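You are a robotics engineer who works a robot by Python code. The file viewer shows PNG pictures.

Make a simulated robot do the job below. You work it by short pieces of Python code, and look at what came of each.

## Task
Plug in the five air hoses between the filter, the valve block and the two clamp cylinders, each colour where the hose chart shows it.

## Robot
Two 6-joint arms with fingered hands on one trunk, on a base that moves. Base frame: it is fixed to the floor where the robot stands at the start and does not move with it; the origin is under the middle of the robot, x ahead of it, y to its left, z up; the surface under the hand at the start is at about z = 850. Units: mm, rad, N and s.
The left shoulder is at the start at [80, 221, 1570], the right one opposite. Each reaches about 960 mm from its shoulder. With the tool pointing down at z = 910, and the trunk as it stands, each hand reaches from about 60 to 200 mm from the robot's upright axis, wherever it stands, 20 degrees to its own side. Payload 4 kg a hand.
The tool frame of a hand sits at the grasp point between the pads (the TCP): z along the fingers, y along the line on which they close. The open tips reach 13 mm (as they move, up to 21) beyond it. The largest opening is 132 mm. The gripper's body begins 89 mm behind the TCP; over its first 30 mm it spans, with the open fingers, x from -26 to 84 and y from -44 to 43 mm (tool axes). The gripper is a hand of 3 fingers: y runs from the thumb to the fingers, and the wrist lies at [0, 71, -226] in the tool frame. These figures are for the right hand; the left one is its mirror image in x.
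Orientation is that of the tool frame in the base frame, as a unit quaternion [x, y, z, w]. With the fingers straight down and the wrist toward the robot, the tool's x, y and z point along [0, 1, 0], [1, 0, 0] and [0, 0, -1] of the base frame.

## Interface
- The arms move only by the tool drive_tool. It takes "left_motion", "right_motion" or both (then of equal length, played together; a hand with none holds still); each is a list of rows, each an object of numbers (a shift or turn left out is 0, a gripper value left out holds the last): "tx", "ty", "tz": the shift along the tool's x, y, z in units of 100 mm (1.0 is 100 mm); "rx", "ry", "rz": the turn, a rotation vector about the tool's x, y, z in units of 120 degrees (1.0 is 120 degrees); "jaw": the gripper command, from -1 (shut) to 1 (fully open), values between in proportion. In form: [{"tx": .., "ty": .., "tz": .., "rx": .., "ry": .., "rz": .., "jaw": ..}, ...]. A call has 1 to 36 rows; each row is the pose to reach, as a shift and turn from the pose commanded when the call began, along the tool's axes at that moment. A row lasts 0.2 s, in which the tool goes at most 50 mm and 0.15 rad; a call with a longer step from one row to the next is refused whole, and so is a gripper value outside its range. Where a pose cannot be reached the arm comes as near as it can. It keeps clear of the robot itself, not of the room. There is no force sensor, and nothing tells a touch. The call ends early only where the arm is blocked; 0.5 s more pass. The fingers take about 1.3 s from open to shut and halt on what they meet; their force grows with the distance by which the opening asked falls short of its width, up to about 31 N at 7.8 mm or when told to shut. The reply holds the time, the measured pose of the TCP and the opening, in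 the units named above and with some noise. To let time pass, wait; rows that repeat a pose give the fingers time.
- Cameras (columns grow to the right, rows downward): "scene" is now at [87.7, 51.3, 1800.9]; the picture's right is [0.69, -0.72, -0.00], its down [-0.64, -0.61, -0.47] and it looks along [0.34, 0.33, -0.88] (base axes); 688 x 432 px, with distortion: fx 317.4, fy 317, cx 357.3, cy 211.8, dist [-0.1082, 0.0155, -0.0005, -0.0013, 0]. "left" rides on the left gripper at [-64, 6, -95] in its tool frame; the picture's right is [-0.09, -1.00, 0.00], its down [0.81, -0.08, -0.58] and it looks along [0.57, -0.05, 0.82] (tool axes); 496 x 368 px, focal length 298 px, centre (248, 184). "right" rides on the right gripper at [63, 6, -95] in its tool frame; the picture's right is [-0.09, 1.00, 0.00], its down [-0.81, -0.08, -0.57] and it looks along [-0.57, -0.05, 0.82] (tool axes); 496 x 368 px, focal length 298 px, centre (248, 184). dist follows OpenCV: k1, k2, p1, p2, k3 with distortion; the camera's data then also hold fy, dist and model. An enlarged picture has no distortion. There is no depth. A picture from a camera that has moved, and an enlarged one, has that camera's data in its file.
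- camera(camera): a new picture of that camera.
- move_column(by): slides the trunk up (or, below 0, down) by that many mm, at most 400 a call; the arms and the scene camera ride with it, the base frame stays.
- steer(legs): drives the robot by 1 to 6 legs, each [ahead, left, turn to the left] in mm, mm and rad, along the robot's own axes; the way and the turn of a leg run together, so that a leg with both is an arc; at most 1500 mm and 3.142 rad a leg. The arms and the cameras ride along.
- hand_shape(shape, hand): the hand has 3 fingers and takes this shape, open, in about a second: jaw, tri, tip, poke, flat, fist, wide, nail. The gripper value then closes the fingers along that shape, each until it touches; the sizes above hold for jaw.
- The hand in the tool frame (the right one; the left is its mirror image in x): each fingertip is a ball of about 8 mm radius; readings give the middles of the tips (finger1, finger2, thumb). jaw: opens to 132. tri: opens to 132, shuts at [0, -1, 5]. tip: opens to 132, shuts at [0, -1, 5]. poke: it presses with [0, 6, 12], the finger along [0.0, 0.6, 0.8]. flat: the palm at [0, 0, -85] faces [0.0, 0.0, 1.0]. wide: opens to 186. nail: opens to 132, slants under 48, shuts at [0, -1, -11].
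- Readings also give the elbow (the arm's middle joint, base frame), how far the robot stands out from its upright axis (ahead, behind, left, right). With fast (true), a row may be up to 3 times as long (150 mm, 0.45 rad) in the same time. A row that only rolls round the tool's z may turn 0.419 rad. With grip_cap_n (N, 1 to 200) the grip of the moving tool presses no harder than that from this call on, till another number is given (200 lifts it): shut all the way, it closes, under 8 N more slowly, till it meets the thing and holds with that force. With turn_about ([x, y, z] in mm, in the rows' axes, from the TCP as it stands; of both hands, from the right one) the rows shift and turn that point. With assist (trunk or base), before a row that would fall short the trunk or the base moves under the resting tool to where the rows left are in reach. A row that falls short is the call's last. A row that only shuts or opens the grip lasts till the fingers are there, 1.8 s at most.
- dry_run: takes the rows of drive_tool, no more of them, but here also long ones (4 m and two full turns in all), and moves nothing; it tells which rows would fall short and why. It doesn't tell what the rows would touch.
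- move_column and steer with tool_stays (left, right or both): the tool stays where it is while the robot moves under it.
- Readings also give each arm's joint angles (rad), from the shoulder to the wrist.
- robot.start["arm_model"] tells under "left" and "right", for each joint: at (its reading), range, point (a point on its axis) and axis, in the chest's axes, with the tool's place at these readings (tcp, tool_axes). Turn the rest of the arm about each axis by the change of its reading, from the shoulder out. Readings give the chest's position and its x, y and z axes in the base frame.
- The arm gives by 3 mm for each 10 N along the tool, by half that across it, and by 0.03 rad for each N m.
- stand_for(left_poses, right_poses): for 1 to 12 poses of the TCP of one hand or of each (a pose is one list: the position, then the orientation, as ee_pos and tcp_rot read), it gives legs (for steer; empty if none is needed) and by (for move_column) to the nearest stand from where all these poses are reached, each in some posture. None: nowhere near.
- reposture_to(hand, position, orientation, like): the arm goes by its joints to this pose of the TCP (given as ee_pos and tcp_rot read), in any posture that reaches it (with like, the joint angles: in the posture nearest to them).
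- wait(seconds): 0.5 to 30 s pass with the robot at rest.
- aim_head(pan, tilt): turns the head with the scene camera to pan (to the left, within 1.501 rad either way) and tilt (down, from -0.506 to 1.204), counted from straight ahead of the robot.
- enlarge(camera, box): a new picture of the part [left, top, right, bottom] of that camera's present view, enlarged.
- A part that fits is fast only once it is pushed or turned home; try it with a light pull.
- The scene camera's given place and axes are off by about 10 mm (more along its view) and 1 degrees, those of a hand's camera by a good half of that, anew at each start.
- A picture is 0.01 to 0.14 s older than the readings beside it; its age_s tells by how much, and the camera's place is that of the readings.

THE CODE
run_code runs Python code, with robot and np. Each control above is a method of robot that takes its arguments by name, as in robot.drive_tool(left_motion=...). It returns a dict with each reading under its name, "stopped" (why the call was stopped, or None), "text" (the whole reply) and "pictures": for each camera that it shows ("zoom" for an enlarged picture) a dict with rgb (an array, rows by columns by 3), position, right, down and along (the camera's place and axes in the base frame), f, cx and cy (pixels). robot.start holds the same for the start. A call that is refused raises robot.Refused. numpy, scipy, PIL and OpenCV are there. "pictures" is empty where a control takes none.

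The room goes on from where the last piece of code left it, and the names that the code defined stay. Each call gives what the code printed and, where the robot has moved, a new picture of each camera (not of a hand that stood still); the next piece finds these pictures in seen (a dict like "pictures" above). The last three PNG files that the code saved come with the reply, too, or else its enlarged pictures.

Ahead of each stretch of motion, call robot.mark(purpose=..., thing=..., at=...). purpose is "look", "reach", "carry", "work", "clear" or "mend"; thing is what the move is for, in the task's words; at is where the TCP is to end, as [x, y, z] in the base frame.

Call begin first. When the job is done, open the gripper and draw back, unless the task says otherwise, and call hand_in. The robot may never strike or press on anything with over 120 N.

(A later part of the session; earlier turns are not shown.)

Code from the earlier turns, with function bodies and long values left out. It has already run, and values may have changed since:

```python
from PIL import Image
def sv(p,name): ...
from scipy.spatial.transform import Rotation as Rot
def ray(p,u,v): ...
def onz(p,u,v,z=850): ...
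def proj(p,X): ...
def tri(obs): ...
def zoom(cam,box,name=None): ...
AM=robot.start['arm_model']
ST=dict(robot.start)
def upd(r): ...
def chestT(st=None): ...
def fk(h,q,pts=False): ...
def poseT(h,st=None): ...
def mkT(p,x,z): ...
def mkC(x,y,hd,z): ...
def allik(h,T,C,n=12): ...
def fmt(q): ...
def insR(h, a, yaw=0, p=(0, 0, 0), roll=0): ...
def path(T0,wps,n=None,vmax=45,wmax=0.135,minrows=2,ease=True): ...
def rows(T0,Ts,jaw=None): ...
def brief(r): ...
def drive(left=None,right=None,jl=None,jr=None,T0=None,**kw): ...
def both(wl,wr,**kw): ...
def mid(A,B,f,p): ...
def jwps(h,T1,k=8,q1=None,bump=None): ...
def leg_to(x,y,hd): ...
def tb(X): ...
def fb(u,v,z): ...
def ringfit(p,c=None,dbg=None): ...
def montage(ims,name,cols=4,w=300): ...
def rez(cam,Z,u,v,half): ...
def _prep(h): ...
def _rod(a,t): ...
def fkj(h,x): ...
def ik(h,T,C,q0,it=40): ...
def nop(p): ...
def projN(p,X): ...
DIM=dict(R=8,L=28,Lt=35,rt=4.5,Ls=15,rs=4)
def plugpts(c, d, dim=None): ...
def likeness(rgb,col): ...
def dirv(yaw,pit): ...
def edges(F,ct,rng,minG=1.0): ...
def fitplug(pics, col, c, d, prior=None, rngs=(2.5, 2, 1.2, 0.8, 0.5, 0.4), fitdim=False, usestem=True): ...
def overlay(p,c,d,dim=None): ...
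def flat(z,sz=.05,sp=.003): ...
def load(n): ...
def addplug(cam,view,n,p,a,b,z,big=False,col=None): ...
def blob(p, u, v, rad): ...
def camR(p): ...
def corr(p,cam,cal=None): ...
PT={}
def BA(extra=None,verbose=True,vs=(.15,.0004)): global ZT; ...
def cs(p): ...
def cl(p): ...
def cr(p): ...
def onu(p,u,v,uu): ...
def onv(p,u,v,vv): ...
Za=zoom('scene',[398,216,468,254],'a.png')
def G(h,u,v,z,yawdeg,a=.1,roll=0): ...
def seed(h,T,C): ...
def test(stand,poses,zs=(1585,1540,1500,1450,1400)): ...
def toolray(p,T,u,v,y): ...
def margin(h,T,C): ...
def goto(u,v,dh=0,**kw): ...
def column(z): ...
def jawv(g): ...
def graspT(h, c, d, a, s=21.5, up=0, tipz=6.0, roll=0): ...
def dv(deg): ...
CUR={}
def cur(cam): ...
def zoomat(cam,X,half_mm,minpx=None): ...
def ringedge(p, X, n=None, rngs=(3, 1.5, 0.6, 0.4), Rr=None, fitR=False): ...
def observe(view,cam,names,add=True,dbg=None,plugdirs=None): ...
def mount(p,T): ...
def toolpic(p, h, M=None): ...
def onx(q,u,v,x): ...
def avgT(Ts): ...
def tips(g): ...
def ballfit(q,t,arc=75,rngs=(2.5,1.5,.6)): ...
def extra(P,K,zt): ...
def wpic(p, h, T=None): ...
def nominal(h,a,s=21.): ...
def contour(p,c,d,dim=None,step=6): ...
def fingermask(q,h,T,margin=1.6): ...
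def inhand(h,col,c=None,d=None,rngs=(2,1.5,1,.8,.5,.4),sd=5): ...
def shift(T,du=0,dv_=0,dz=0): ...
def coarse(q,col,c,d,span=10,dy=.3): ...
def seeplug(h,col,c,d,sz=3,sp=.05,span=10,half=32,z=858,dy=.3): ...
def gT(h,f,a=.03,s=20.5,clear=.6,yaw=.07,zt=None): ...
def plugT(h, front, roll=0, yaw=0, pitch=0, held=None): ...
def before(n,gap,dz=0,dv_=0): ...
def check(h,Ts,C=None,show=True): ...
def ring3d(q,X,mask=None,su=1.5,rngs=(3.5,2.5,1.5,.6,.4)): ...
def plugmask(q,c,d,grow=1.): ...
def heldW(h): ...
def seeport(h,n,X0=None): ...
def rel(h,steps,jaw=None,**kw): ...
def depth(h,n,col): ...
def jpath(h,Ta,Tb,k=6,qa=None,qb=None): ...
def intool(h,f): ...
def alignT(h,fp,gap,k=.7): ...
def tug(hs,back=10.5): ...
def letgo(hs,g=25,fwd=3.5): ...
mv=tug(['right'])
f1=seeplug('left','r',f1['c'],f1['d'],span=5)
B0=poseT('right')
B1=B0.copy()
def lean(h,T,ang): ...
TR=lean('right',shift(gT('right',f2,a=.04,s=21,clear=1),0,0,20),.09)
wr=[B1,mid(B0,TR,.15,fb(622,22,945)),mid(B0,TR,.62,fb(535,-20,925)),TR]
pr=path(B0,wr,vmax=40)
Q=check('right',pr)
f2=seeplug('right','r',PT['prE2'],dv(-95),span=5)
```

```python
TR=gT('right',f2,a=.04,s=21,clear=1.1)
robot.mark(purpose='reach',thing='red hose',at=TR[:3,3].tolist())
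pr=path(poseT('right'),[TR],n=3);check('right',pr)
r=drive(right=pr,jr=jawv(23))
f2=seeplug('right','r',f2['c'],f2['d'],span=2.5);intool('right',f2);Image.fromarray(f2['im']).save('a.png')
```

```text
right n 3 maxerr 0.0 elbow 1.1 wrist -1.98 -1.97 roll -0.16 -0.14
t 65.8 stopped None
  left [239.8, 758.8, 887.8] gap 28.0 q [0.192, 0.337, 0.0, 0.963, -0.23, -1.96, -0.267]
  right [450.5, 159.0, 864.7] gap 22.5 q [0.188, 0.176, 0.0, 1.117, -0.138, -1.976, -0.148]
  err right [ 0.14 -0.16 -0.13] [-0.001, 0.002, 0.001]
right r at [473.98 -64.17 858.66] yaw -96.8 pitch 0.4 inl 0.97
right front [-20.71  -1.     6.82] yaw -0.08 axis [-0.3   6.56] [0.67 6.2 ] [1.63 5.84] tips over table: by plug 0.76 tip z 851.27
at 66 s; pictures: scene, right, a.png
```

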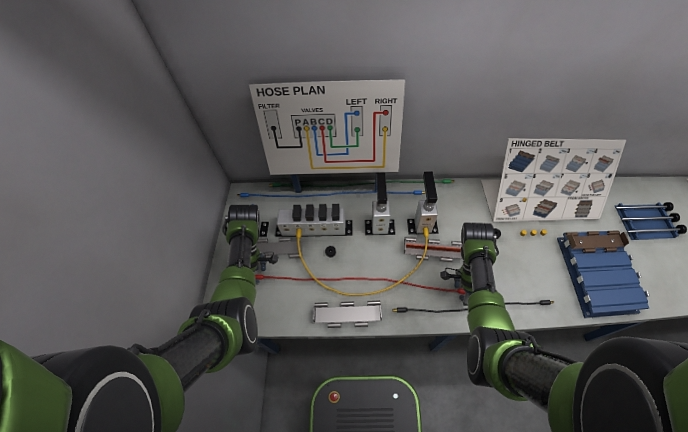

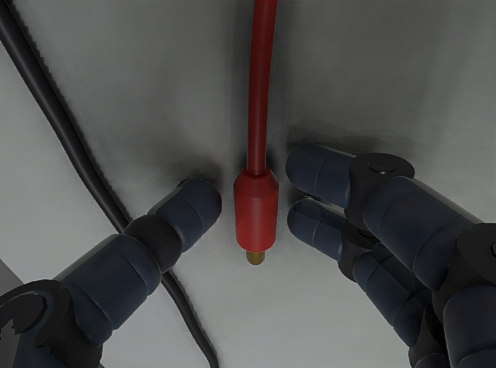

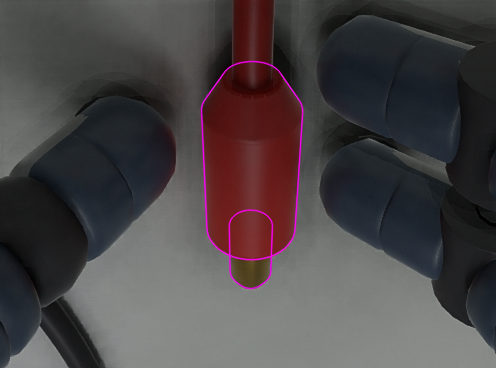

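```python
r=rel('right',[(0,0,.6),(0,0,.6)],jaw=[None,-1])
print(ST['right_fingertips'])
b=inhand('right','r');Image.fromarray(b).save('a.png')
```

```text
t 67.0 stopped None
  left [240.3, 759.0, 887.7] gap 28.0 q [0.192, 0.337, 0.0, 0.963, -0.23, -1.96, -0.267]
  right [451.1, 159.4, 866.1] gap 10.8 q [0.187, 0.18, 0.0, 1.114, -0.138, -1.977, -0.148]
  err right [0.6 0.4 0.8] [0.001, 0.002, -0.0]
[[12.0, 11.1, 5.3], [-12.2, 13.0, 6.6], [0.7, -15.4, 3.5]]
right front [-20.96  -1.98   6.67] pitch a 0.028 yaw -0.126 axis at front finger/thumb/rear [-0.85  6.41] [0.67 6.07] [2.19 5.73] inl 0.93 54
at 67 s; pictures: scene, right, a.png
```

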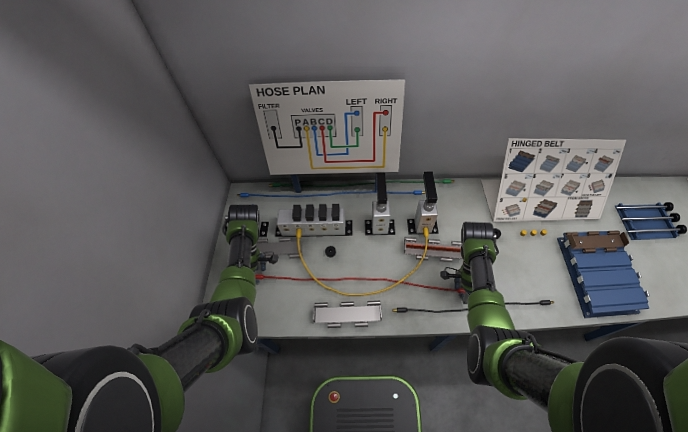

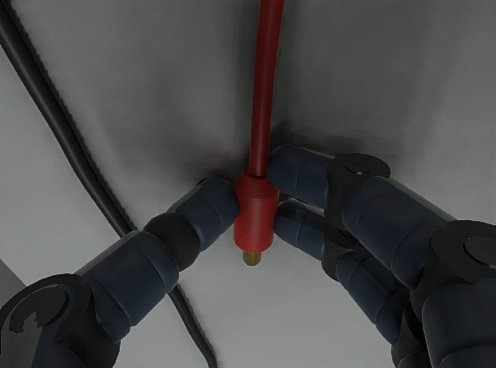

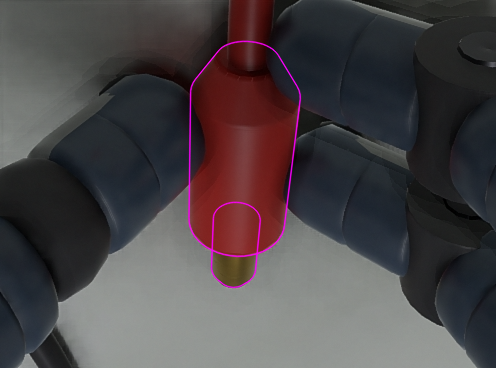

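```python
robot.mark(purpose='carry',thing='red hose',at=shift(poseT('right'),0,-4,7)[:3,3].tolist())
r=rel('right',[(0,0,1),(0,-1,3),(0,-4,7)])
print(ST['right_fingertips'])
b=inhand('right','r');Image.fromarray(b).save('a.png')
```

```text
t 68.3 stopped None
  left [240.1, 760.0, 887.7] gap 28.0 q [0.19, 0.337, 0.0, 0.962, -0.23, -1.96, -0.267]
  right [452.3, 155.2, 871.7] gap 9.3 q [0.195, 0.171, 0.0, 1.147, -0.145, -2.0, -0.162]
  err right [-0.47 -0.56 -1.4 ] [-0.0, -0.0, -0.0]
[[12.3, 13.4, 5.3], [-12.2, 13.0, 6.6], [0.0, -11.7, 2.6]]
right front [-21.22  -0.87   7.07] pitch a 0.03 yaw -0.132 axis at front finger/thumb/rear [0.36 6.79] [1.96 6.43] [3.55 6.07] inl 0.98 46
at 68 s; pictures: scene, right, a.png
```

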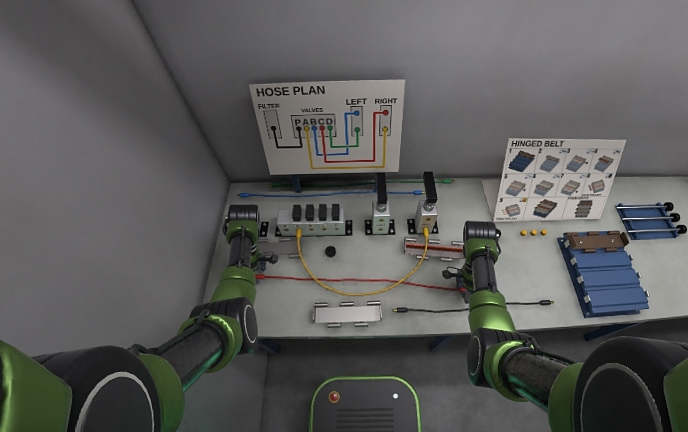

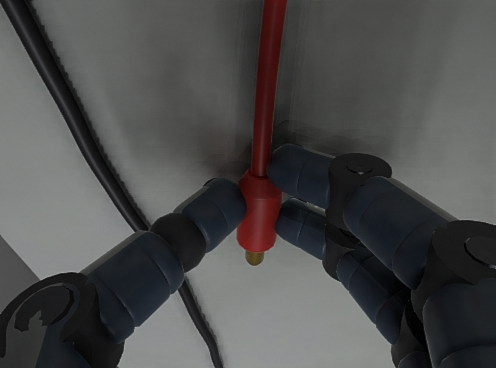

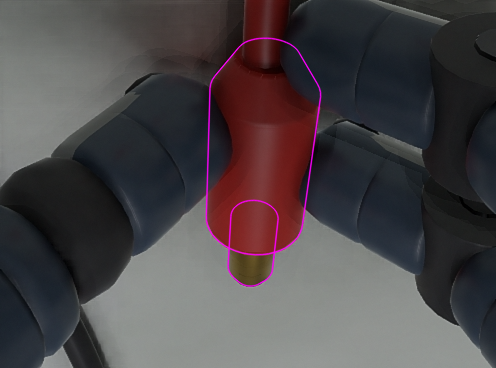

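```python
B0=poseT('right');A0=poseT('left')
TR=G('right',490,-300,884,-92,a=.04,roll=.06)
wr=[lean('right',shift(B0,2,-70,6),.07),TR]
TL=lean('left',G('left',528,341,890,86,a=.04),.03);print(tb(TL[:3,2]))
wl=[lean('left',shift(A0,0,-45,16),.1),lean('left',G('left',530,450,908,87,a=.04),.1),TL]
pl=path(A0,wl,n=13,vmax=25);pr=path(B0,wr,n=13,vmax=25);Ql=check('left',pl);Qr=check('right',pr)
assert min(Ql[:,5].min(),Qr[:,5].min())>-2.003
robot.mark(purpose='carry',thing='red hose',at=TR[:3,3].tolist())
r=drive(pl,pr)
print(ST['right_fingertips'])
b=inhand('right','r');Image.fromarray(b).save('a.png')
```

```text
[ 0.03  0.04 -1.  ]
left n 13 maxerr 9.0 elbow 0.94 wrist -2.01 -1.95 roll -0.25 0.28
right n 13 maxerr 0.0 elbow 0.51 wrist -1.99 -1.63 roll -0.55 -0.19
Traceback (most recent call last):
  File "code68", line 8, in <module>
    assert min(Ql[:,5].min(),Qr[:,5].min())>-2.003
           ^^^^^^^^^^^^^^^^^^^^^^^^^^^^^^^^^^^^^^^
AssertionError
at 68 s; pictures: none, as the robot has not moved
```

```python
TL=lean('left',G('left',528,341,890,86,a=.04),.06)
wl=[lean('left',shift(A0,0,-45,10),.12),lean('left',G('left',530,450,908,87,a=.04),.17),TL]
pl=path(A0,wl,n=13,vmax=25);Ql=check('left',pl)
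assert Ql[:,5].min()>-2.003
robot.mark(purpose='carry',thing='red hose',at=TR[:3,3].tolist())
r=drive(pl,pr)
print(ST['right_fingertips'])
b=inhand('right','r');Image.fromarray(b).save('a.png')
```

```text
left n 13 maxerr 0.0 elbow 0.98 wrist -1.99 -1.94 roll -0.25 0.28
t 72.1 stopped None
  left [337.5, 529.8, 890.6] gap 28.0 q [-0.33, 0.318, 0.0, 1.011, 0.133, -1.948, 0.291]
  right [571.2, -69.4, 884.9] gap 9.2 q [0.675, 0.576, 0.0, 0.567, -0.391, -1.651, -0.557]
  err left [-0.28 -0.27  0.6 ] [-0.001, 0.005, -0.005]
  err right [ 0.75 -0.98  0.9 ] [-0.003, -0.0, 0.004]
[[12.3, 13.4, 5.3], [-12.2, 13.0, 6.6], [0.0, -11.7, 2.6]]
right front [-21.21  -0.78   7.25] pitch a 0.03 yaw -0.134 axis at front finger/thumb/rear [0.47 6.98] [2.08 6.62] [3.7  6.27] inl 0.94 47
at 72 s; pictures: scene, right, left, a.png
```

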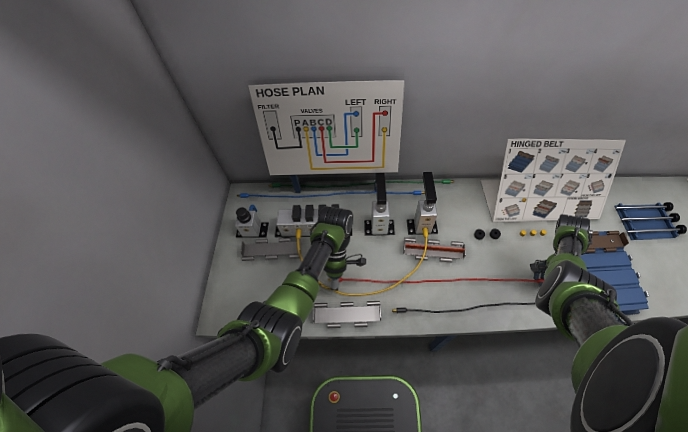

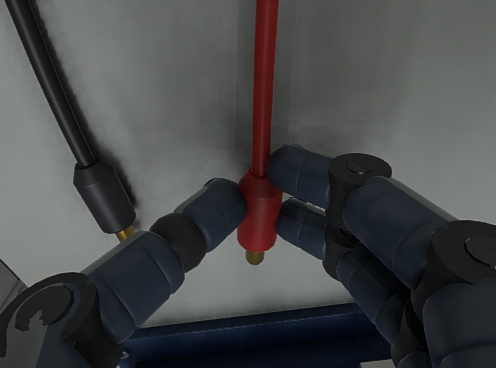

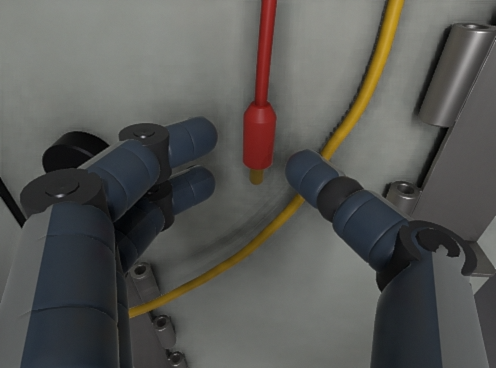

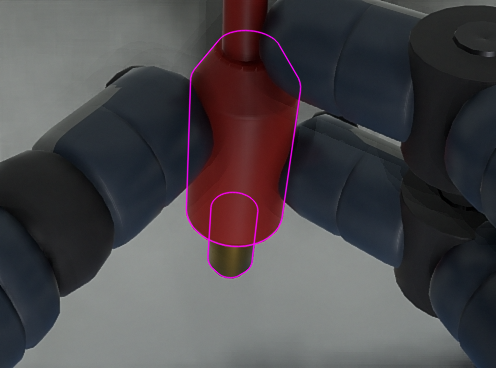

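```python
def guess(h,front,rear,z=858):
    q=wpic(cur(h),h) if h!='scene' else cs(cur(h));a_=onz(q,*front,z);b_=onz(q,*rear,z);return a_,(a_-b_)/np.linalg.norm(a_-b_)
f1=seeplug('left','r',*guess('left',(257,162),(262,105)),span=5)
q=wpic(CUR['left'],'left');print('yellow',[tb(onz(q,*px,854)).round().tolist() for px in((352,115),(328,153),(295,205))])
TL=gT('left',f1,a=.04,s=21,clear=1.6)
print([tb(TL[:3,:3]@t+TL[:3,3]).round().tolist() for t in tips(23)])
robot.mark(purpose='reach',thing='red hose',at=TL[:3,3].tolist())
pl=path(poseT('left'),[shift(TL,0,0,10),TL],n=4);Q=check('left',pl)
r=drive(left=pl,jl=jawv(23))
f1=seeplug('left','r',f1['c'],f1['d'],span=2.5);intool('left',f1);Image.fromarray(f1['im']).save('a.png')
```

```text
left r at [525.89 357.14 857.46] yaw 89.7 pitch -0.0 inl 0.98
yellow [[482.0, 330.0, 854.0], [489.0, 352.0, 854.0], [502.0, 390.0, 854.0]]
[[546.0, 347.0, 860.0], [544.0, 323.0, 859.0], [505.0, 338.0, 861.0]]
left n 4 maxerr 0.0 elbow 0.71 wrist -1.92 -1.84 roll 0.26 0.28
t 73.5 stopped None
  left [339.4, 526.0, 864.9] gap 22.8 q [-0.33, 0.428, 0.0, 0.74, 0.141, -1.852, 0.262]
  right [570.9, -69.5, 884.9] gap 9.2 q [0.677, 0.576, 0.0, 0.569, -0.391, -1.651, -0.557]
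  err left [1.82 1.56 0.31] [0.0, -0.001, 0.004]
left r at [527.39 357.46 858.33] yaw 89.6 pitch -0.0 inl 0.95
left front [20.47 -2.03  7.37] yaw -0.072 axis [-1.42  7.04] [-0.55  6.57] [0.32 6.1 ] tips over table: by plug 1.05 tip z 851.43
at 73 s; pictures: scene, left, a.png
```

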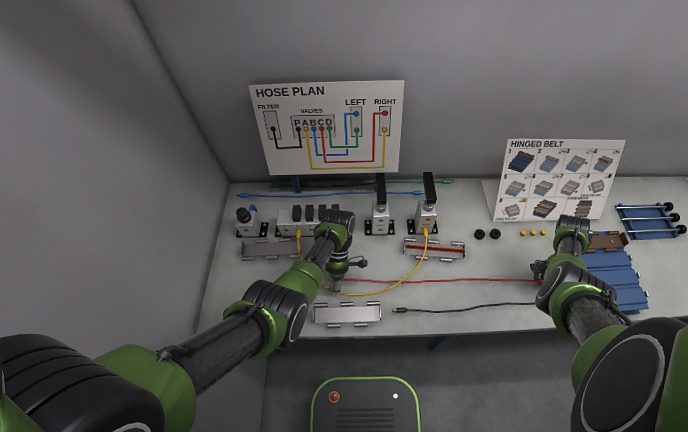

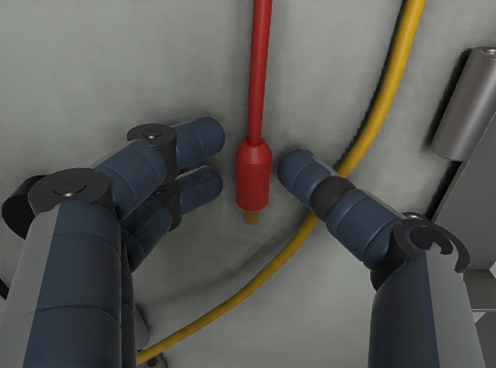

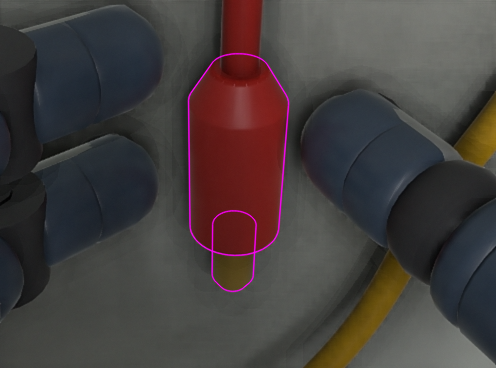

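```python
r=rel('left',[(-.5,-.4,.7)]*3,jaw=[None,-1,-1])
print(ST['left_fingertips'])
b=inhand('left','r');Image.fromarray(b).save('a.png')
```

```text
t 75.0 stopped None
  left [339.6, 525.6, 865.1] gap 11.6 q [-0.33, 0.424, 0.0, 0.747, 0.141, -1.854, 0.262]
  right [571.2, -69.5, 884.9] gap 9.2 q [0.677, 0.576, 0.0, 0.569, -0.391, -1.651, -0.557]
  err left [ 0.49  0.17 -0.5 ] [-0.0, -0.0, -0.0]
[[-11.5, 11.0, 5.0], [13.0, 12.4, 4.9], [0.5, -12.1, 1.8]]
left front [20.81 -1.1   7.19] pitch a 0.037 yaw -0.112 axis at front finger/thumb/rear [-0.11  6.87] [1.24 6.42] [2.59 5.98] inl 0.9 48
at 75 s; pictures: scene, left, a.png
```

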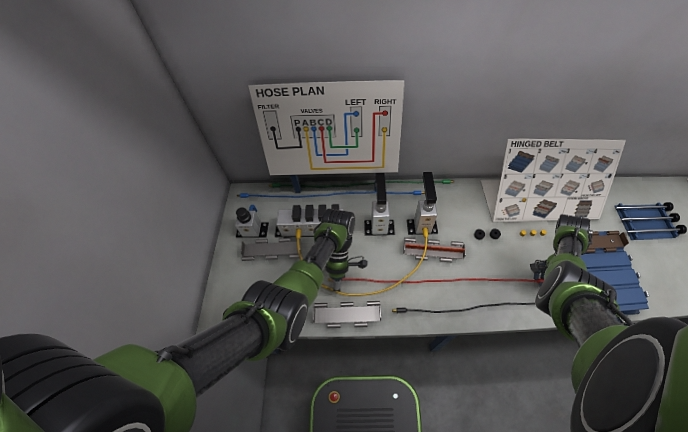

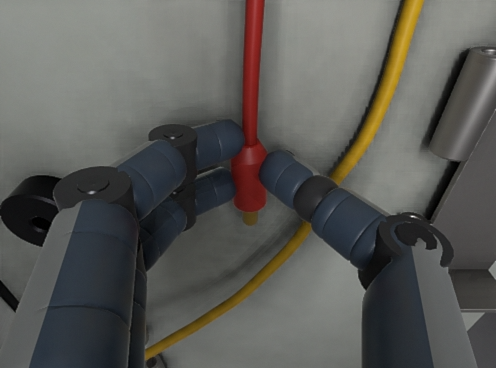

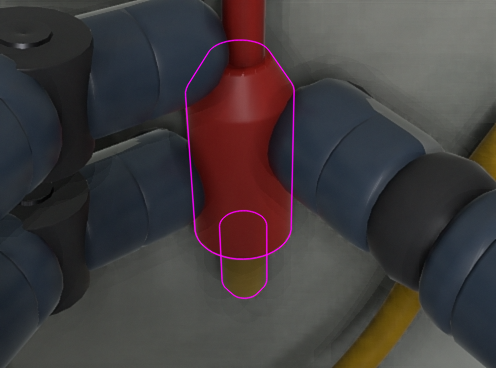

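```python
ROLL={'left':0,'right':0}
A0=poseT('left');B0=poseT('right')
TL=plugT('left',before('C',11,2.5));TR=plugT('right',before('Ru',11,2.5))
A1=shift(A0,0,-1,4);B1=shift(B0,0,8,3)
wl=[mid(A0,TL,.1,fb(528,332,890)),mid(A0,TL,.65,fb(575,362,925)),mid(A0,TL,1,fb(620,385,917)),TL]
wr=[mid(B0,TR,.15,fb(505,-225,915)),mid(B0,TR,.65,fb(565,-60,965)),mid(B0,TR,1,fb(615,40,965)),TR]
pl=[A1]+path(A1,wl,n=17,vmax=30,wmax=.11);pr=[B1]+path(B1,wr,n=17,vmax=30,wmax=.11)
Ql=check('left',pl);Qr=check('right',pr)
assert min(Ql[:,5].min(),Qr[:,5].min())>-2.003
robot.mark(purpose='carry',thing='red hose',at=TL[:3,3].tolist())
r=drive(pl,pr)
print(ST['left_fingertips'],ST['right_fingertips'])
def lookports(d,col):
    ims=[];F={}
    for h,n in d.items():
        a=inhand(h,col);F[h]=seeport(h,n);ims.append(np.hstack([a,F[h]['im']]))
    im=np.vstack(ims);Image.fromarray(im).resize((im.shape[1]*3//4,im.shape[0]*3//4),Image.LANCZOS).save('a.png');return F
F=lookports({'left':'C','right':'Ru'},'r')
```

```text
left n 18 maxerr 0.8 elbow 0.72 wrist -2.01 -1.45 roll -1.22 0.26
right n 18 maxerr 0.0 elbow 0.6 wrist -1.87 -1.51 roll -1.52 -0.55
Traceback (most recent call last):
  File "code72", line 10, in <module>
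    assert min(Ql[:,5].min(),Qr[:,5].min())>-2.003
           ^^^^^^^^^^^^^^^^^^^^^^^^^^^^^^^^^^^^^^^
AssertionError
at 75 s; pictures: none, as the robot has not moved
```

```python
wl=[mid(A0,TL,.17,fb(529,332,884)),mid(A0,TL,.7,fb(577,362,920)),mid(A0,TL,1,fb(620,385,917)),TL]
pl=[A1]+path(A1,wl,n=17,vmax=30,wmax=.11);Ql=check('left',pl)
assert Ql[:,5].min()>-2.003
robot.mark(purpose='carry',thing='red hose',at=TL[:3,3].tolist())
r=drive(pl,pr)
print(ST['left_fingertips'],ST['right_fingertips'])
def lookports(d,col):
    ims=[];F={}
    for h,n in d.items():
        a=inhand(h,col);F[h]=seeport(h,n);ims.append(np.hstack([a,F[h]['im']]))
    im=np.vstack(ims);Image.fromarray(im).resize((im.shape[1]*3//4,im.shape[0]*3//4),Image.LANCZOS).save('a.png');return F
F=lookports({'left':'C','right':'Ru'},'r')
```

```text
left n 18 maxerr 0.0 elbow 0.72 wrist -1.96 -1.45 roll -1.22 0.26
t 79.6 stopped None
  left [418.0, 618.9, 908.8] gap 11.7 q [-0.321, 0.443, 0.0, 0.86, -0.691, -1.473, -1.211]
  right [558.2, 311.2, 959.5] gap 10.2 q [-0.161, 0.321, 0.0, 1.196, -0.702, -1.518, -1.504]
  err left [-1.77 -1.29 -0.87] [-0.004, -0.002, 0.001]
  err right [-3.51  1.57  0.28] [-0.003, 0.002, -0.006]
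[[-11.7, 12.1, 5.0], [13.0, 12.4, 4.9], [0.5, -12.1, 1.8]] [[12.3, 13.4, 5.3], [-11.3, 13.7, 6.3], [0.0, -9.9, 2.4]]
left front [20.33 -1.28  6.89] pitch a 0.045 yaw -0.133 axis at front finger/thumb/rear [-0.17  6.52] [1.44 5.98] [3.05 5.44] inl 0.9 51
left C port [685.82 385.92 899.99] vs map [-0.53 -1.6  -0.76] inl 0.92 76 | port - tip [13.11 -1.65 -2.48] plug yaw,pitch 0.02 -0.01
right front [-24.75  -0.66   9.92] pitch a -0.085 yaw -0.144 axis at front finger/thumb/rear [ 1.19 11.  ] [ 2.94 12.02] [ 4.68 13.04] inl 0.71 42
right Ru port [685.86  49.69 951.23] vs map [-0.32  0.35  1.14] inl 0.84 73 | port - tip [ 9.78 -3.22 -0.57] plug yaw,pitch -0.005 0.11
at 80 s; pictures: scene, right, left, a.png
```

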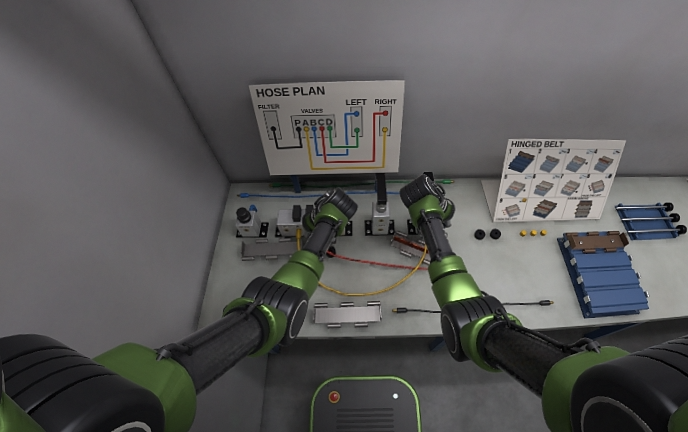

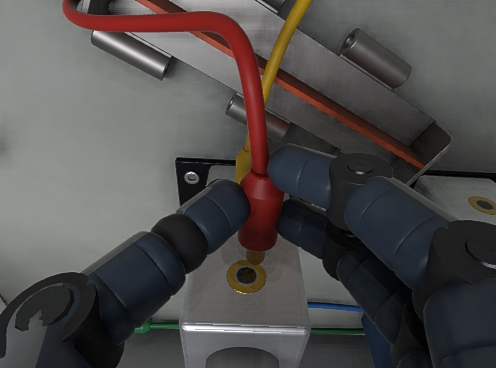

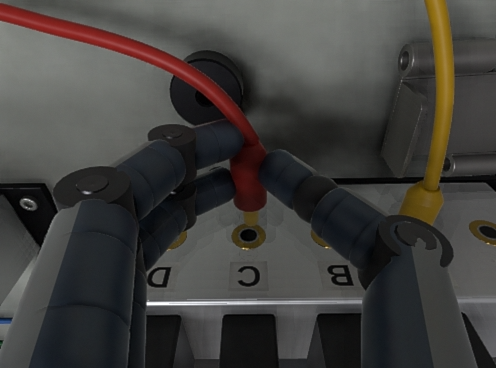

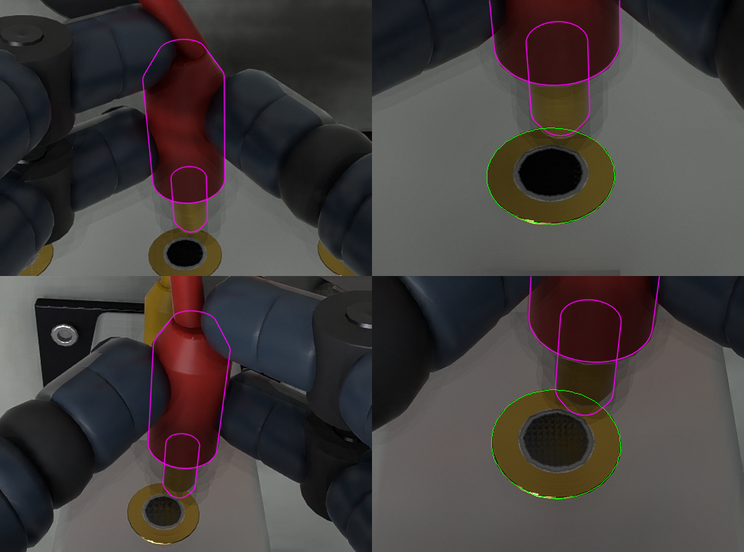

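```python
z1=zoom('scene',[340,205,490,300],'a.png')
z2=zoom('right',[20,0,300,207],'b.png')
z3=zoom('scene',[385,225,445,275],'c.png')
```

```text
at 80 s; pictures: a.png, b.png, c.png
```

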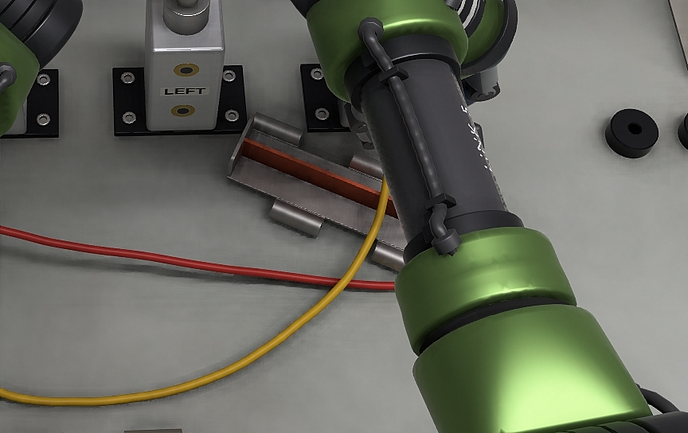

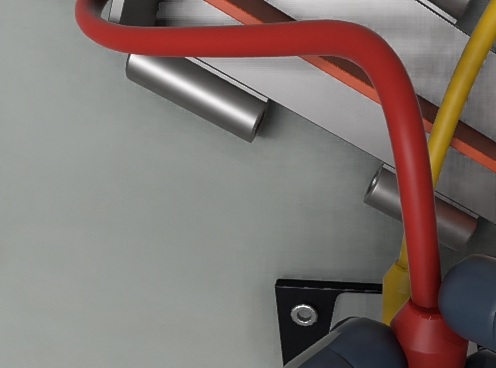

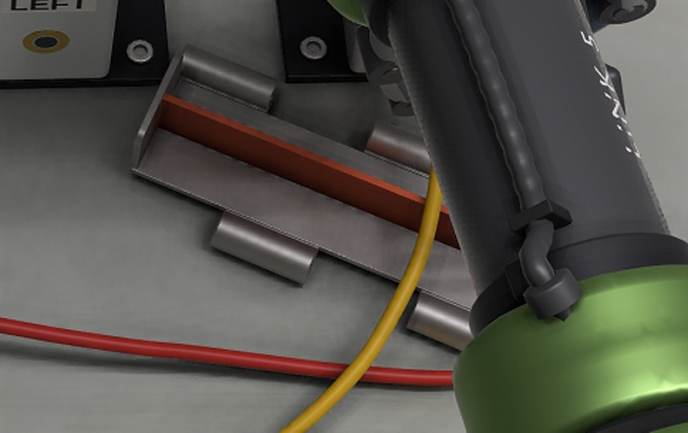

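```python
B0=poseT('right')
T1=shift(B0,-30,-35,4);T2=shift(B0,-95,-75,22);T3=shift(B0,-175,-70,30)
pr=path(B0,[T1,T2,T3],vmax=28);Q=check('right',pr)
robot.mark(purpose='mend',thing='red hose',at=T3[:3,3].tolist())
r=drive(right=pr)
print(ST['left_fingertips'],ST['right_fingertips'])
b=inhand('right','r',sd=3);Image.fromarray(b).save('a.png')
z1=zoom('scene',[340,205,520,320],'b.png')
```

```text
right n 9 maxerr 0.0 elbow 1.22 wrist -1.57 -1.51 roll -1.73 -1.53
t 83.0 stopped None
  left [417.8, 619.4, 909.1] gap 11.7 q [-0.319, 0.447, 0.0, 0.855, -0.693, -1.47, -1.215]
  right [428.9, 173.8, 990.5] gap 0.0 q [-0.024, -0.182, 0.0, 1.878, -0.691, -1.567, -1.723]
  err right [ 0.59 -0.82  1.  ] [-0.0, -0.0, -0.0]
[[-11.7, 12.1, 5.0], [13.0, 12.4, 4.9], [0.5, -12.1, 1.8]] [[11.8, 0.8, 2.1], [-12.2, -0.3, 2.9], [0.0, 2.1, -0.5]]
right front [-24.75  -0.66   9.92] pitch a -0.085 yaw -0.144 axis at front finger/thumb/rear [ 1.19 11.  ] [ 2.94 12.02] [ 4.68 13.04] inl nan 0
at 83 s; pictures: scene, right, a.png, b.png
```

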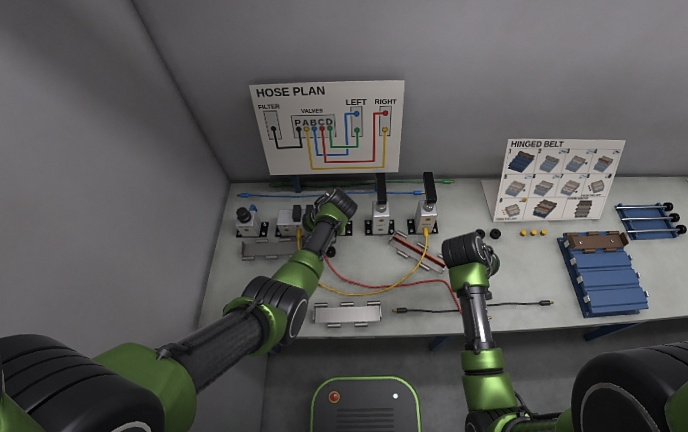

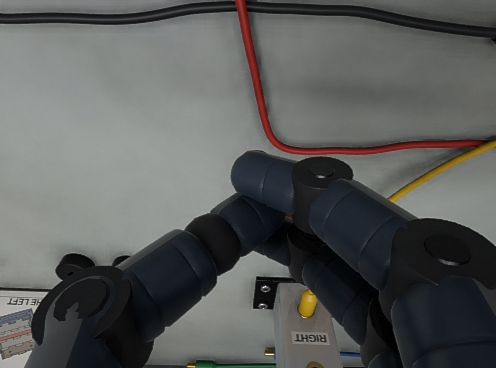

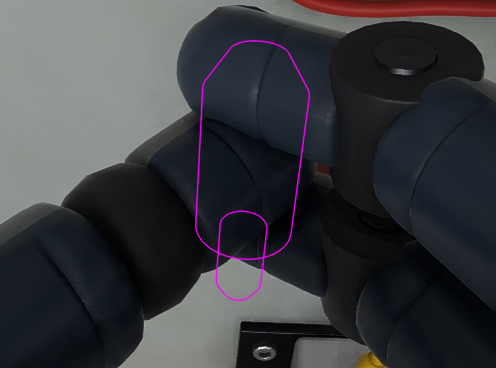

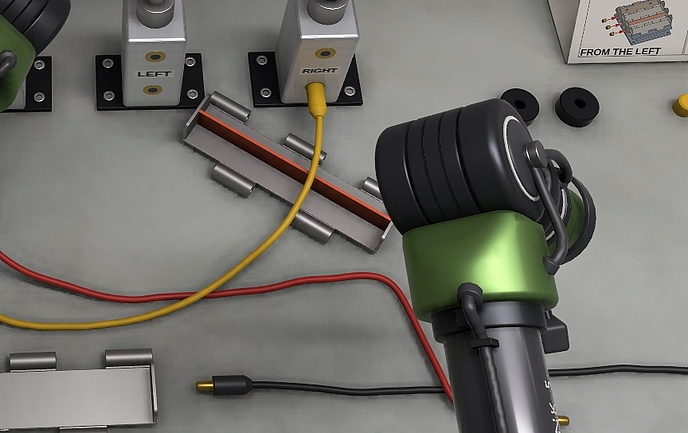

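```python
F=lookports({'left':'C'},'r')
TL=alignT('left',F['left'],3)
robot.mark(purpose='carry',thing='red hose',at=TL[:3,3].tolist())
r=drive(left=path(poseT('left'),[TL],n=2))
F=lookports({'left':'C'},'r')
```

```text
left front [20.46 -1.15  6.93] pitch a 0.044 yaw -0.125 axis at front finger/thumb/rear [-0.09  6.56] [1.43 6.03] [2.94 5.5 ] inl 0.94 50
left C port [685.81 385.96 900.01] vs map [-0.54 -1.55 -0.74] inl 0.92 76 | port - tip [12.95 -1.81 -2.73] plug yaw,pitch 0.011 -0.01
t 83.9 stopped None
  left [428.2, 621.8, 906.4] gap 11.7 q [-0.323, 0.489, 0.0, 0.775, -0.707, -1.435, -1.187]
  right [429.0, 173.8, 990.5] gap 0.0 q [-0.024, -0.182, 0.0, 1.878, -0.691, -1.569, -1.723]
  err left [ 0.73 -0.34  0.26] [0.005, 0.004, 0.001]
left front [20.77 -1.21  7.1 ] pitch a 0.018 yaw -0.128 axis at front finger/thumb/rear [-0.08  6.94] [1.47 6.73] [3.01 6.52] inl 0.85 53
left C port [686.6  386.43 900.49] vs map [ 0.25 -1.08 -0.26] inl 0.89 72 | port - tip [ 2.93  0.98 -0.06] plug yaw,pitch 0.005 0.025
at 84 s; pictures: scene, left, a.png
```

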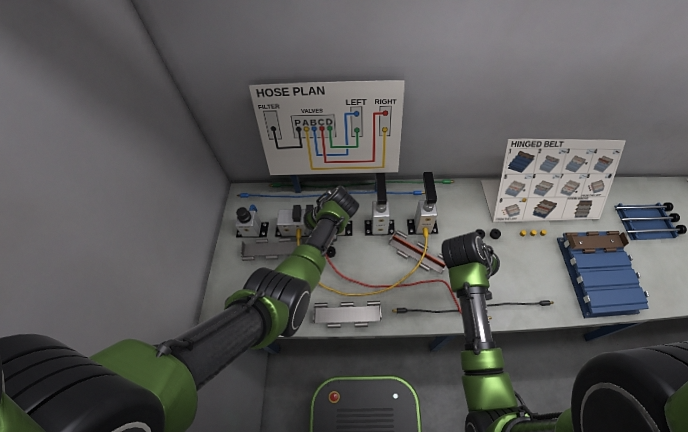

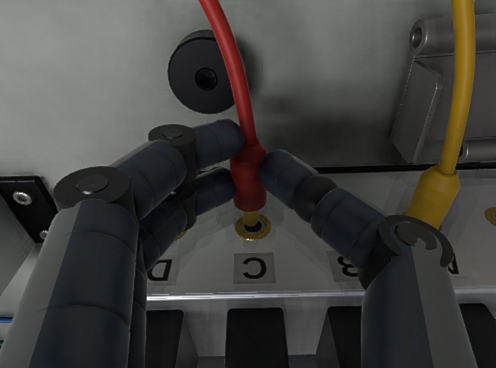

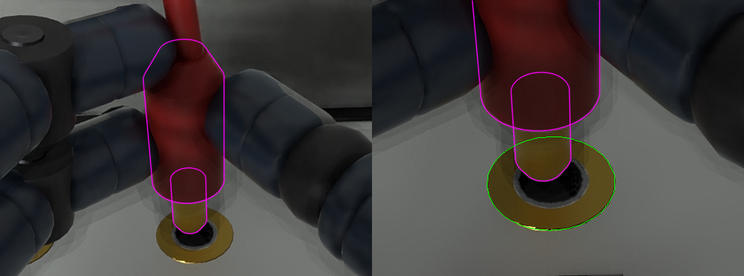

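```python
def push(d,col,F,thing):
    hs=list(d);off={}
    for h in hs:
        c,dd=heldW(h);off[h]=tb(F[h]['X']-(c+dd*DIM['Ls']))
    robot.mark(purpose='work',thing=thing,at=shift(poseT(hs[0]),off[hs[0]][0]+14)[:3,3].tolist())
    drive(**{h:[shift(poseT(h),x,off[h][1],off[h][2]) for x in(off[h][0]-.5,off[h][0]+3,off[h][0]+6.5,off[h][0]+10)] for h in hs})
    ims=[depth(h,d[h],col) for h in hs];print([ST[h+'_fingertips'] for h in hs])
    im=np.vstack(ims);Image.fromarray(im).resize((im.shape[1]*3//4,im.shape[0]*3//4),Image.LANCZOS).save('a.png')
def home(d,col,x=12):
    hs=list(d);xs=x if isinstance(x,dict) else {h:x for h in hs}
    drive(**{h:[shift(poseT(h),xs[h]*f) for f in(.25,.5,.75,1)] for h in hs})
    ims=[depth(h,d[h],col) for h in hs];print([ST[h+'_fingertips'] for h in hs],tb(ST['chest position']))
    im=np.vstack(ims);Image.fromarray(im).resize((im.shape[1]*3//4,im.shape[0]*3//4),Image.LANCZOS).save('a.png')
push({'left':'C'},'r',F,'red hose')
```

```text
t 85.2 stopped None
  left [438.1, 627.0, 905.6] gap 11.6 q [-0.314, 0.546, 0.0, 0.672, -0.714, -1.398, -1.169]
  right [428.7, 173.7, 990.5] gap 0.0 q [-0.024, -0.18, 0.0, 1.876, -0.691, -1.569, -1.723]
  err left [-1.44 -1.08 -0.74] [0.001, -0.004, 0.0]
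left C gap 7.11 port-front [ 6.59 -0.12  0.59] slip [-0.25 -0.17  0.33] inl 1.0 0.96 48
[[[-11.7, 12.1, 5.0], [13.0, 12.4, 4.9], [-0.5, -11.0, 1.9]]]
at 85 s; pictures: scene, left, a.png
```

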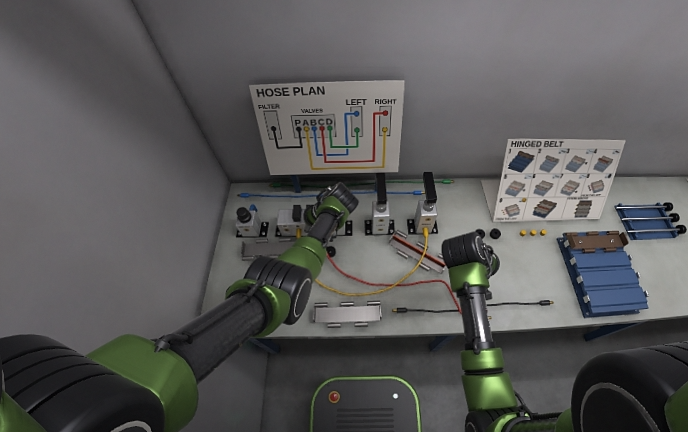

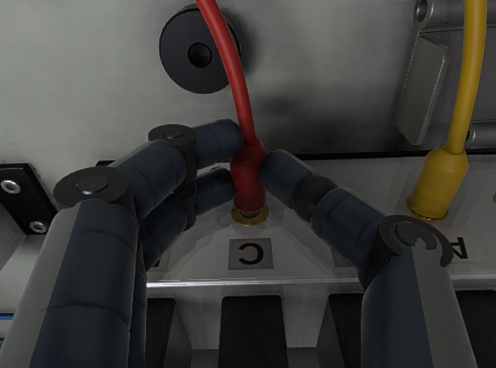

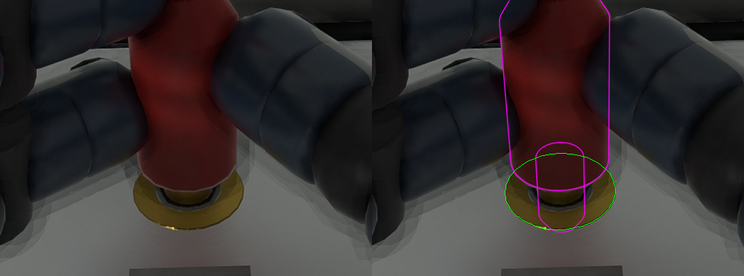

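```python
home({'left':'C'},'r',11.5)
im0=np.array(Image.open('a.png'));Image.fromarray(im0).save('b.png')
mv=tug(['left'])
```

```text
t 86.5 stopped None
  left [443.6, 630.7, 906.7] gap 12.1 q [-0.307, 0.607, 0.0, 0.56, -0.719, -1.363, -1.147]
  right [428.2, 172.9, 989.4] gap 0.0 q [-0.024, -0.178, 0.0, 1.873, -0.691, -1.567, -1.723]
  err left [-4.95 -1.09  1.1 ] [0.001, -0.008, 0.002]
left C gap -1.24 port-front [-1.89  0.07  0.74] slip [ 0.98 -0.87  0.74] inl 0.65 1.0 17
[[[-11.7, 12.1, 5.0], [11.7, 12.5, 5.6], [-0.5, -11.0, 1.9]]] [  50.63  262.71 1586.1 ]
t 87.5 stopped None
  left [443.7, 629.8, 905.9] gap 12.0 q [-0.311, 0.557, 0.0, 0.658, -0.716, -1.388, -1.164]
  right [429.9, 173.6, 988.7] gap 0.0 q [-0.024, -0.182, 0.0, 1.878, -0.691, -1.569, -1.723]
  err left [ 9.64  3.48 -0.8 ] [-0.002, 0.014, -0.002]
tool moved {'left': -0.3} chest 5.2
at 88 s; pictures: scene, left, b.png, a.png
```

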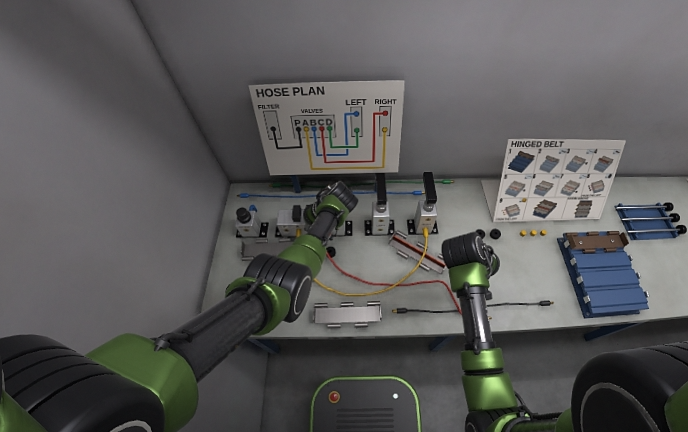

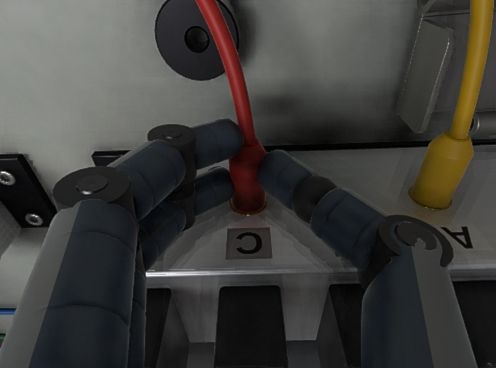

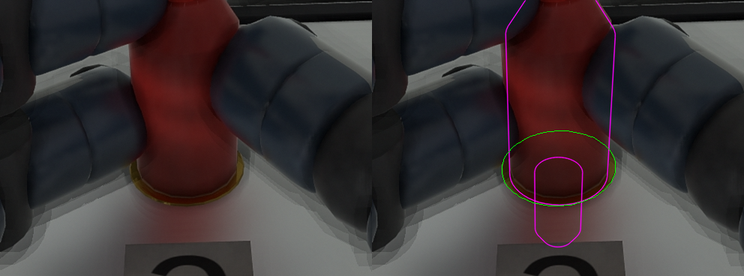

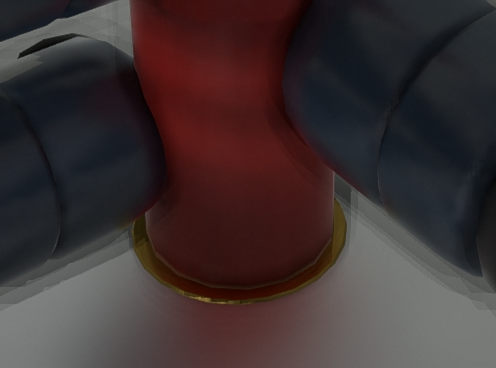

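```python
robot.mark(purpose='clear',thing='red hose',at=poseT('left')[:3,3].tolist())
letgo(['left'])
Zt=zoom('scene',[380,222,460,282],'a.png')
Zp=zoom('scene',[440,290,510,340],'b.png')
print('orig',tb(onz(cs(Za),55,159,882)),tb(onz(cs(Za),626,208,882)))
```

```text
t 88.8 stopped None
  left [443.8, 630.6, 907.0] gap 25.7 q [-0.309, 0.574, 0.0, 0.627, -0.717, -1.379, -1.157]
  right [428.4, 172.9, 989.7] gap 0.0 q [-0.024, -0.182, 0.0, 1.878, -0.691, -1.569, -1.723]
  err left [-3.08 -0.66  1.1 ] [0.0, -0.002, 0.0]
orig [631.63 118.67 882.  ] [607.71 -73.64 882.  ]
at 89 s; pictures: scene, left, a.png, b.png
```

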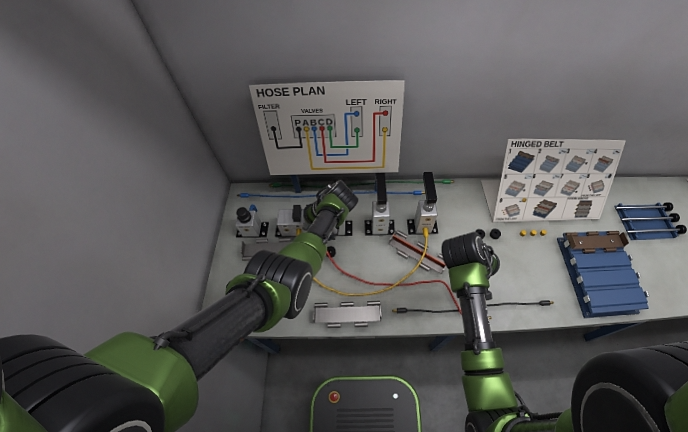

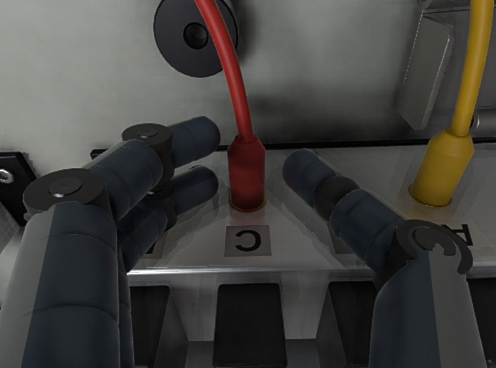

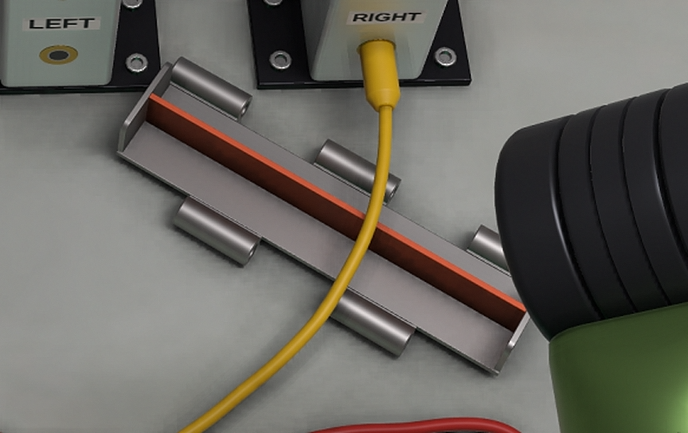

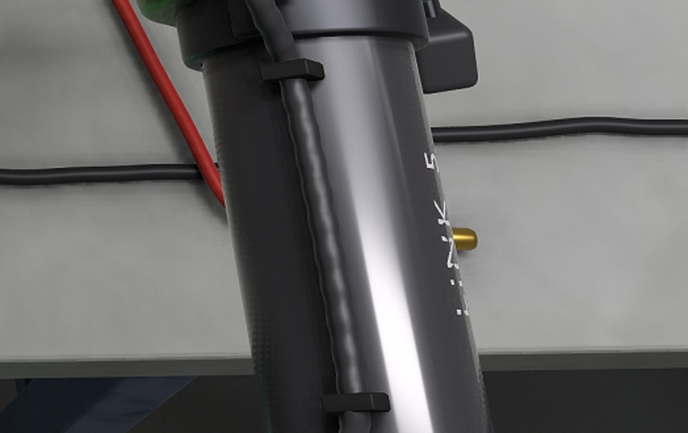

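```python
FL0=np.array([tb(onz(cs(Za),55,159,882)),tb(onz(cs(Za),626,208,882))])
FL1=np.array([tb(onz(cs(Zt),151,99,882)),tb(onz(cs(Zt),525,311,882))]);print(FL1)
for F_ in(FL0,FL1):d=F_[1]-F_[0];print(F_.mean(0),np.degrees(np.arctan2(d[1],d[0])),np.linalg.norm(d))
print('red tip',tb(onz(cs(Zp),477,239,858)),tb(onz(cs(Zp),455,238,858)),'hose',tb(onz(cs(Zp),225,205,856)),'edge',tb(onz(cs(Zp),560,349,850)),'black',tb(onz(cs(Zp),440,134,853)))
def onflight(F_,s):
    d=F_[0]-F_[1];d/=np.linalg.norm(d);return F_[1]+d*s,np.degrees(np.arctan2(-d[1],-d[0]))
for F_ in(FL1,FL0):
    p,y=onflight(F_,40)
    for ro in(0,.1,.2):
        print(p,round(y),ro,[np.round(margin('right',G('right',p[0],p[1],z,y,a=0,roll=ro),chestT()),2).tolist() for z in(878,905)])
for z in(865,885):print(np.round(margin('right',G('right',388,-85,z,-85,a=.04),chestT()),2))
```

```text
[[665.48 156.44 882.  ]
 [555.04  -1.32 882.  ]]
[619.67  22.52 882.  ] -97.0907850965884 193.7941819093869
[610.26  77.56 882.  ] -124.99489220639272 192.58062185108304
red tip [ 388.8  -123.76  858.  ] [ 389.31 -115.74  858.  ] hose [403.37 -33.79 856.  ] edge [ 351.17 -147.44  850.  ] black [ 428.98 -121.42  853.  ]
[577.98  31.44 882.  ] -125 0 [[0.68, -1.79, 0.0], [0.86, -1.9, 0.0]]
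[577.98  31.44 882.  ] -125 0.1 [[0.86, -1.77, 0.0], [1.01, -1.87, 0.02]]
[577.98  31.44 882.  ] -125 0.2 [[0.99, -1.73, 0.01], [1.12, -1.82, 0.0]]
[612.65 -33.95 882.  ] -97 0 [[0.25, -1.68, 35.07], [0.27, -1.73, 1.23]]
[612.65 -33.95 882.  ] -97 0.1 [[0.39, -1.65, 0.01], [0.69, -1.83, 0.0]]
[612.65 -33.95 882.  ] -97 0.2 [[0.71, -1.7, 0.0], [0.89, -1.82, 0.0]]
[ 1.36 -1.96  0.  ]
[ 1.44 -2.01  2.87]
at 89 s; pictures: none, as the robot has not moved
```

```python
A0=poseT('left');B0=poseT('right')
TL=G('left',500,500,1080,-30,a=.1)
wl=[shift(A0,-5,0,28),mid(A0,TL,.15,fb(615,395,975)),TL]
p,y=onflight(FL1,40);TG=G('right',p[0],p[1],877,y,a=0,roll=.15)
TR=shift(TG,0,0,27)
wr=[mid(B0,TR,.55,fb(530,10,965)),TR]
wr[0]=lean('right',wr[0],.15)
pl,pr=both(wl,wr,vmax=40);Ql=check('left',pl);Qr=check('right',pr)
assert min(Ql[:,5].min(),Qr[:,5].min())>-2.003
robot.mark(purpose='mend',thing='belt plate with the orange flight',at=TR[:3,3].tolist())
r=drive(pl,pr,jawv(26),jawv(26))
```

```text
left n 19 maxerr 0.0 elbow 0.67 wrist -1.65 -1.4 roll -2.07 -1.18
right n 19 maxerr 16.8 elbow 1.06 wrist -2.01 -1.61 roll -1.66 0.56
Traceback (most recent call last):
  File "code81", line 10, in <module>
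    assert min(Ql[:,5].min(),Qr[:,5].min())>-2.003
           ^^^^^^^^^^^^^^^^^^^^^^^^^^^^^^^^^^^^^^^
AssertionError
at 89 s; pictures: none, as the robot has not moved
```

```python
def relieve(h,Ts,lim=-1.985):
    # lean the fingers outward just enough to keep the wrist off its limit, smoothly along the path
    C=chestT();q=np.array(ST[h+'_joint angles']);sh=(C@np.r_[AM[h]['point'][1],1])[:3];need=[]
    def ln(T,a):
        r=T[:3,3]-sh;r[2]=0;r/=np.linalg.norm(r);T=T.copy();T[:3,:3]=Rot.from_rotvec(np.cross(r,[0,0,1])*a).as_matrix()@T[:3,:3];return T
    for T in Ts:
        for a in np.arange(0,.8,.02):
            q2,e=ik(h,ln(T,a),C,q)
            if e<.5 and q2[5]>lim:break
        else: a=0;print('no relief')
        q=q2;need.append(a)
    need=np.array(need);i=np.arange(len(Ts));sm=np.max(need[None,:]-.035*np.abs(i[:,None]-i[None,:]),1).clip(0);sm[-1]=need[-1]
    if need.max()>0:print('lean',sm.round(2))
    return [ln(T,a) for T,a in zip(Ts,sm)]
def steps_ok(h,Ts):
    A=[poseT(h)]+Ts
    return max(np.linalg.norm(b[:3,3]-a[:3,3]) for a,b in zip(A,A[1:])),max(Rot.from_matrix(a[:3,:3].T@b[:3,:3]).magnitude() for a,b in zip(A,A[1:]))
pl,pr=both(wl,wr,vmax=40,wmax=.125);pr=relieve('right',pr);Qr=check('right',pr);print(steps_ok('right',pr))
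assert Qr[:,5].min()>-2.003
robot.mark(purpose='mend',thing='belt plate with the orange flight',at=TR[:3,3].tolist())
r=drive(pl,pr,jawv(26),jawv(26))
```

```text
lean [0.   0.   0.   0.   0.   0.   0.   0.   0.   0.04 0.04 0.06 0.08 0.1  0.08 0.06 0.02 0.   0.   0.   0.  ]
right n 21 maxerr 0.0 elbow 1.06 wrist -1.98 -1.61 roll -1.67 0.56
(np.float64(10.311889060370067), 0.12791273778658002)
t 93.6 stopped None
  left [245.7, 664.1, 1080.4] gap 25.0 q [-0.101, -0.145, 0.0, 2.108, -0.59, -1.562, -2.066]
  right [514.1, 269.9, 902.3] gap 26.4 q [0.059, 0.305, 0.0, 1.075, 0.286, -1.845, 0.562]
  err left [-0.35  1.18  0.4 ] [-0.003, -0.004, -0.006]
  err right [ 1.84  0.38 -1.7 ] [-0.002, 0.001, 0.004]
at 94 s; pictures: scene, right, left
```

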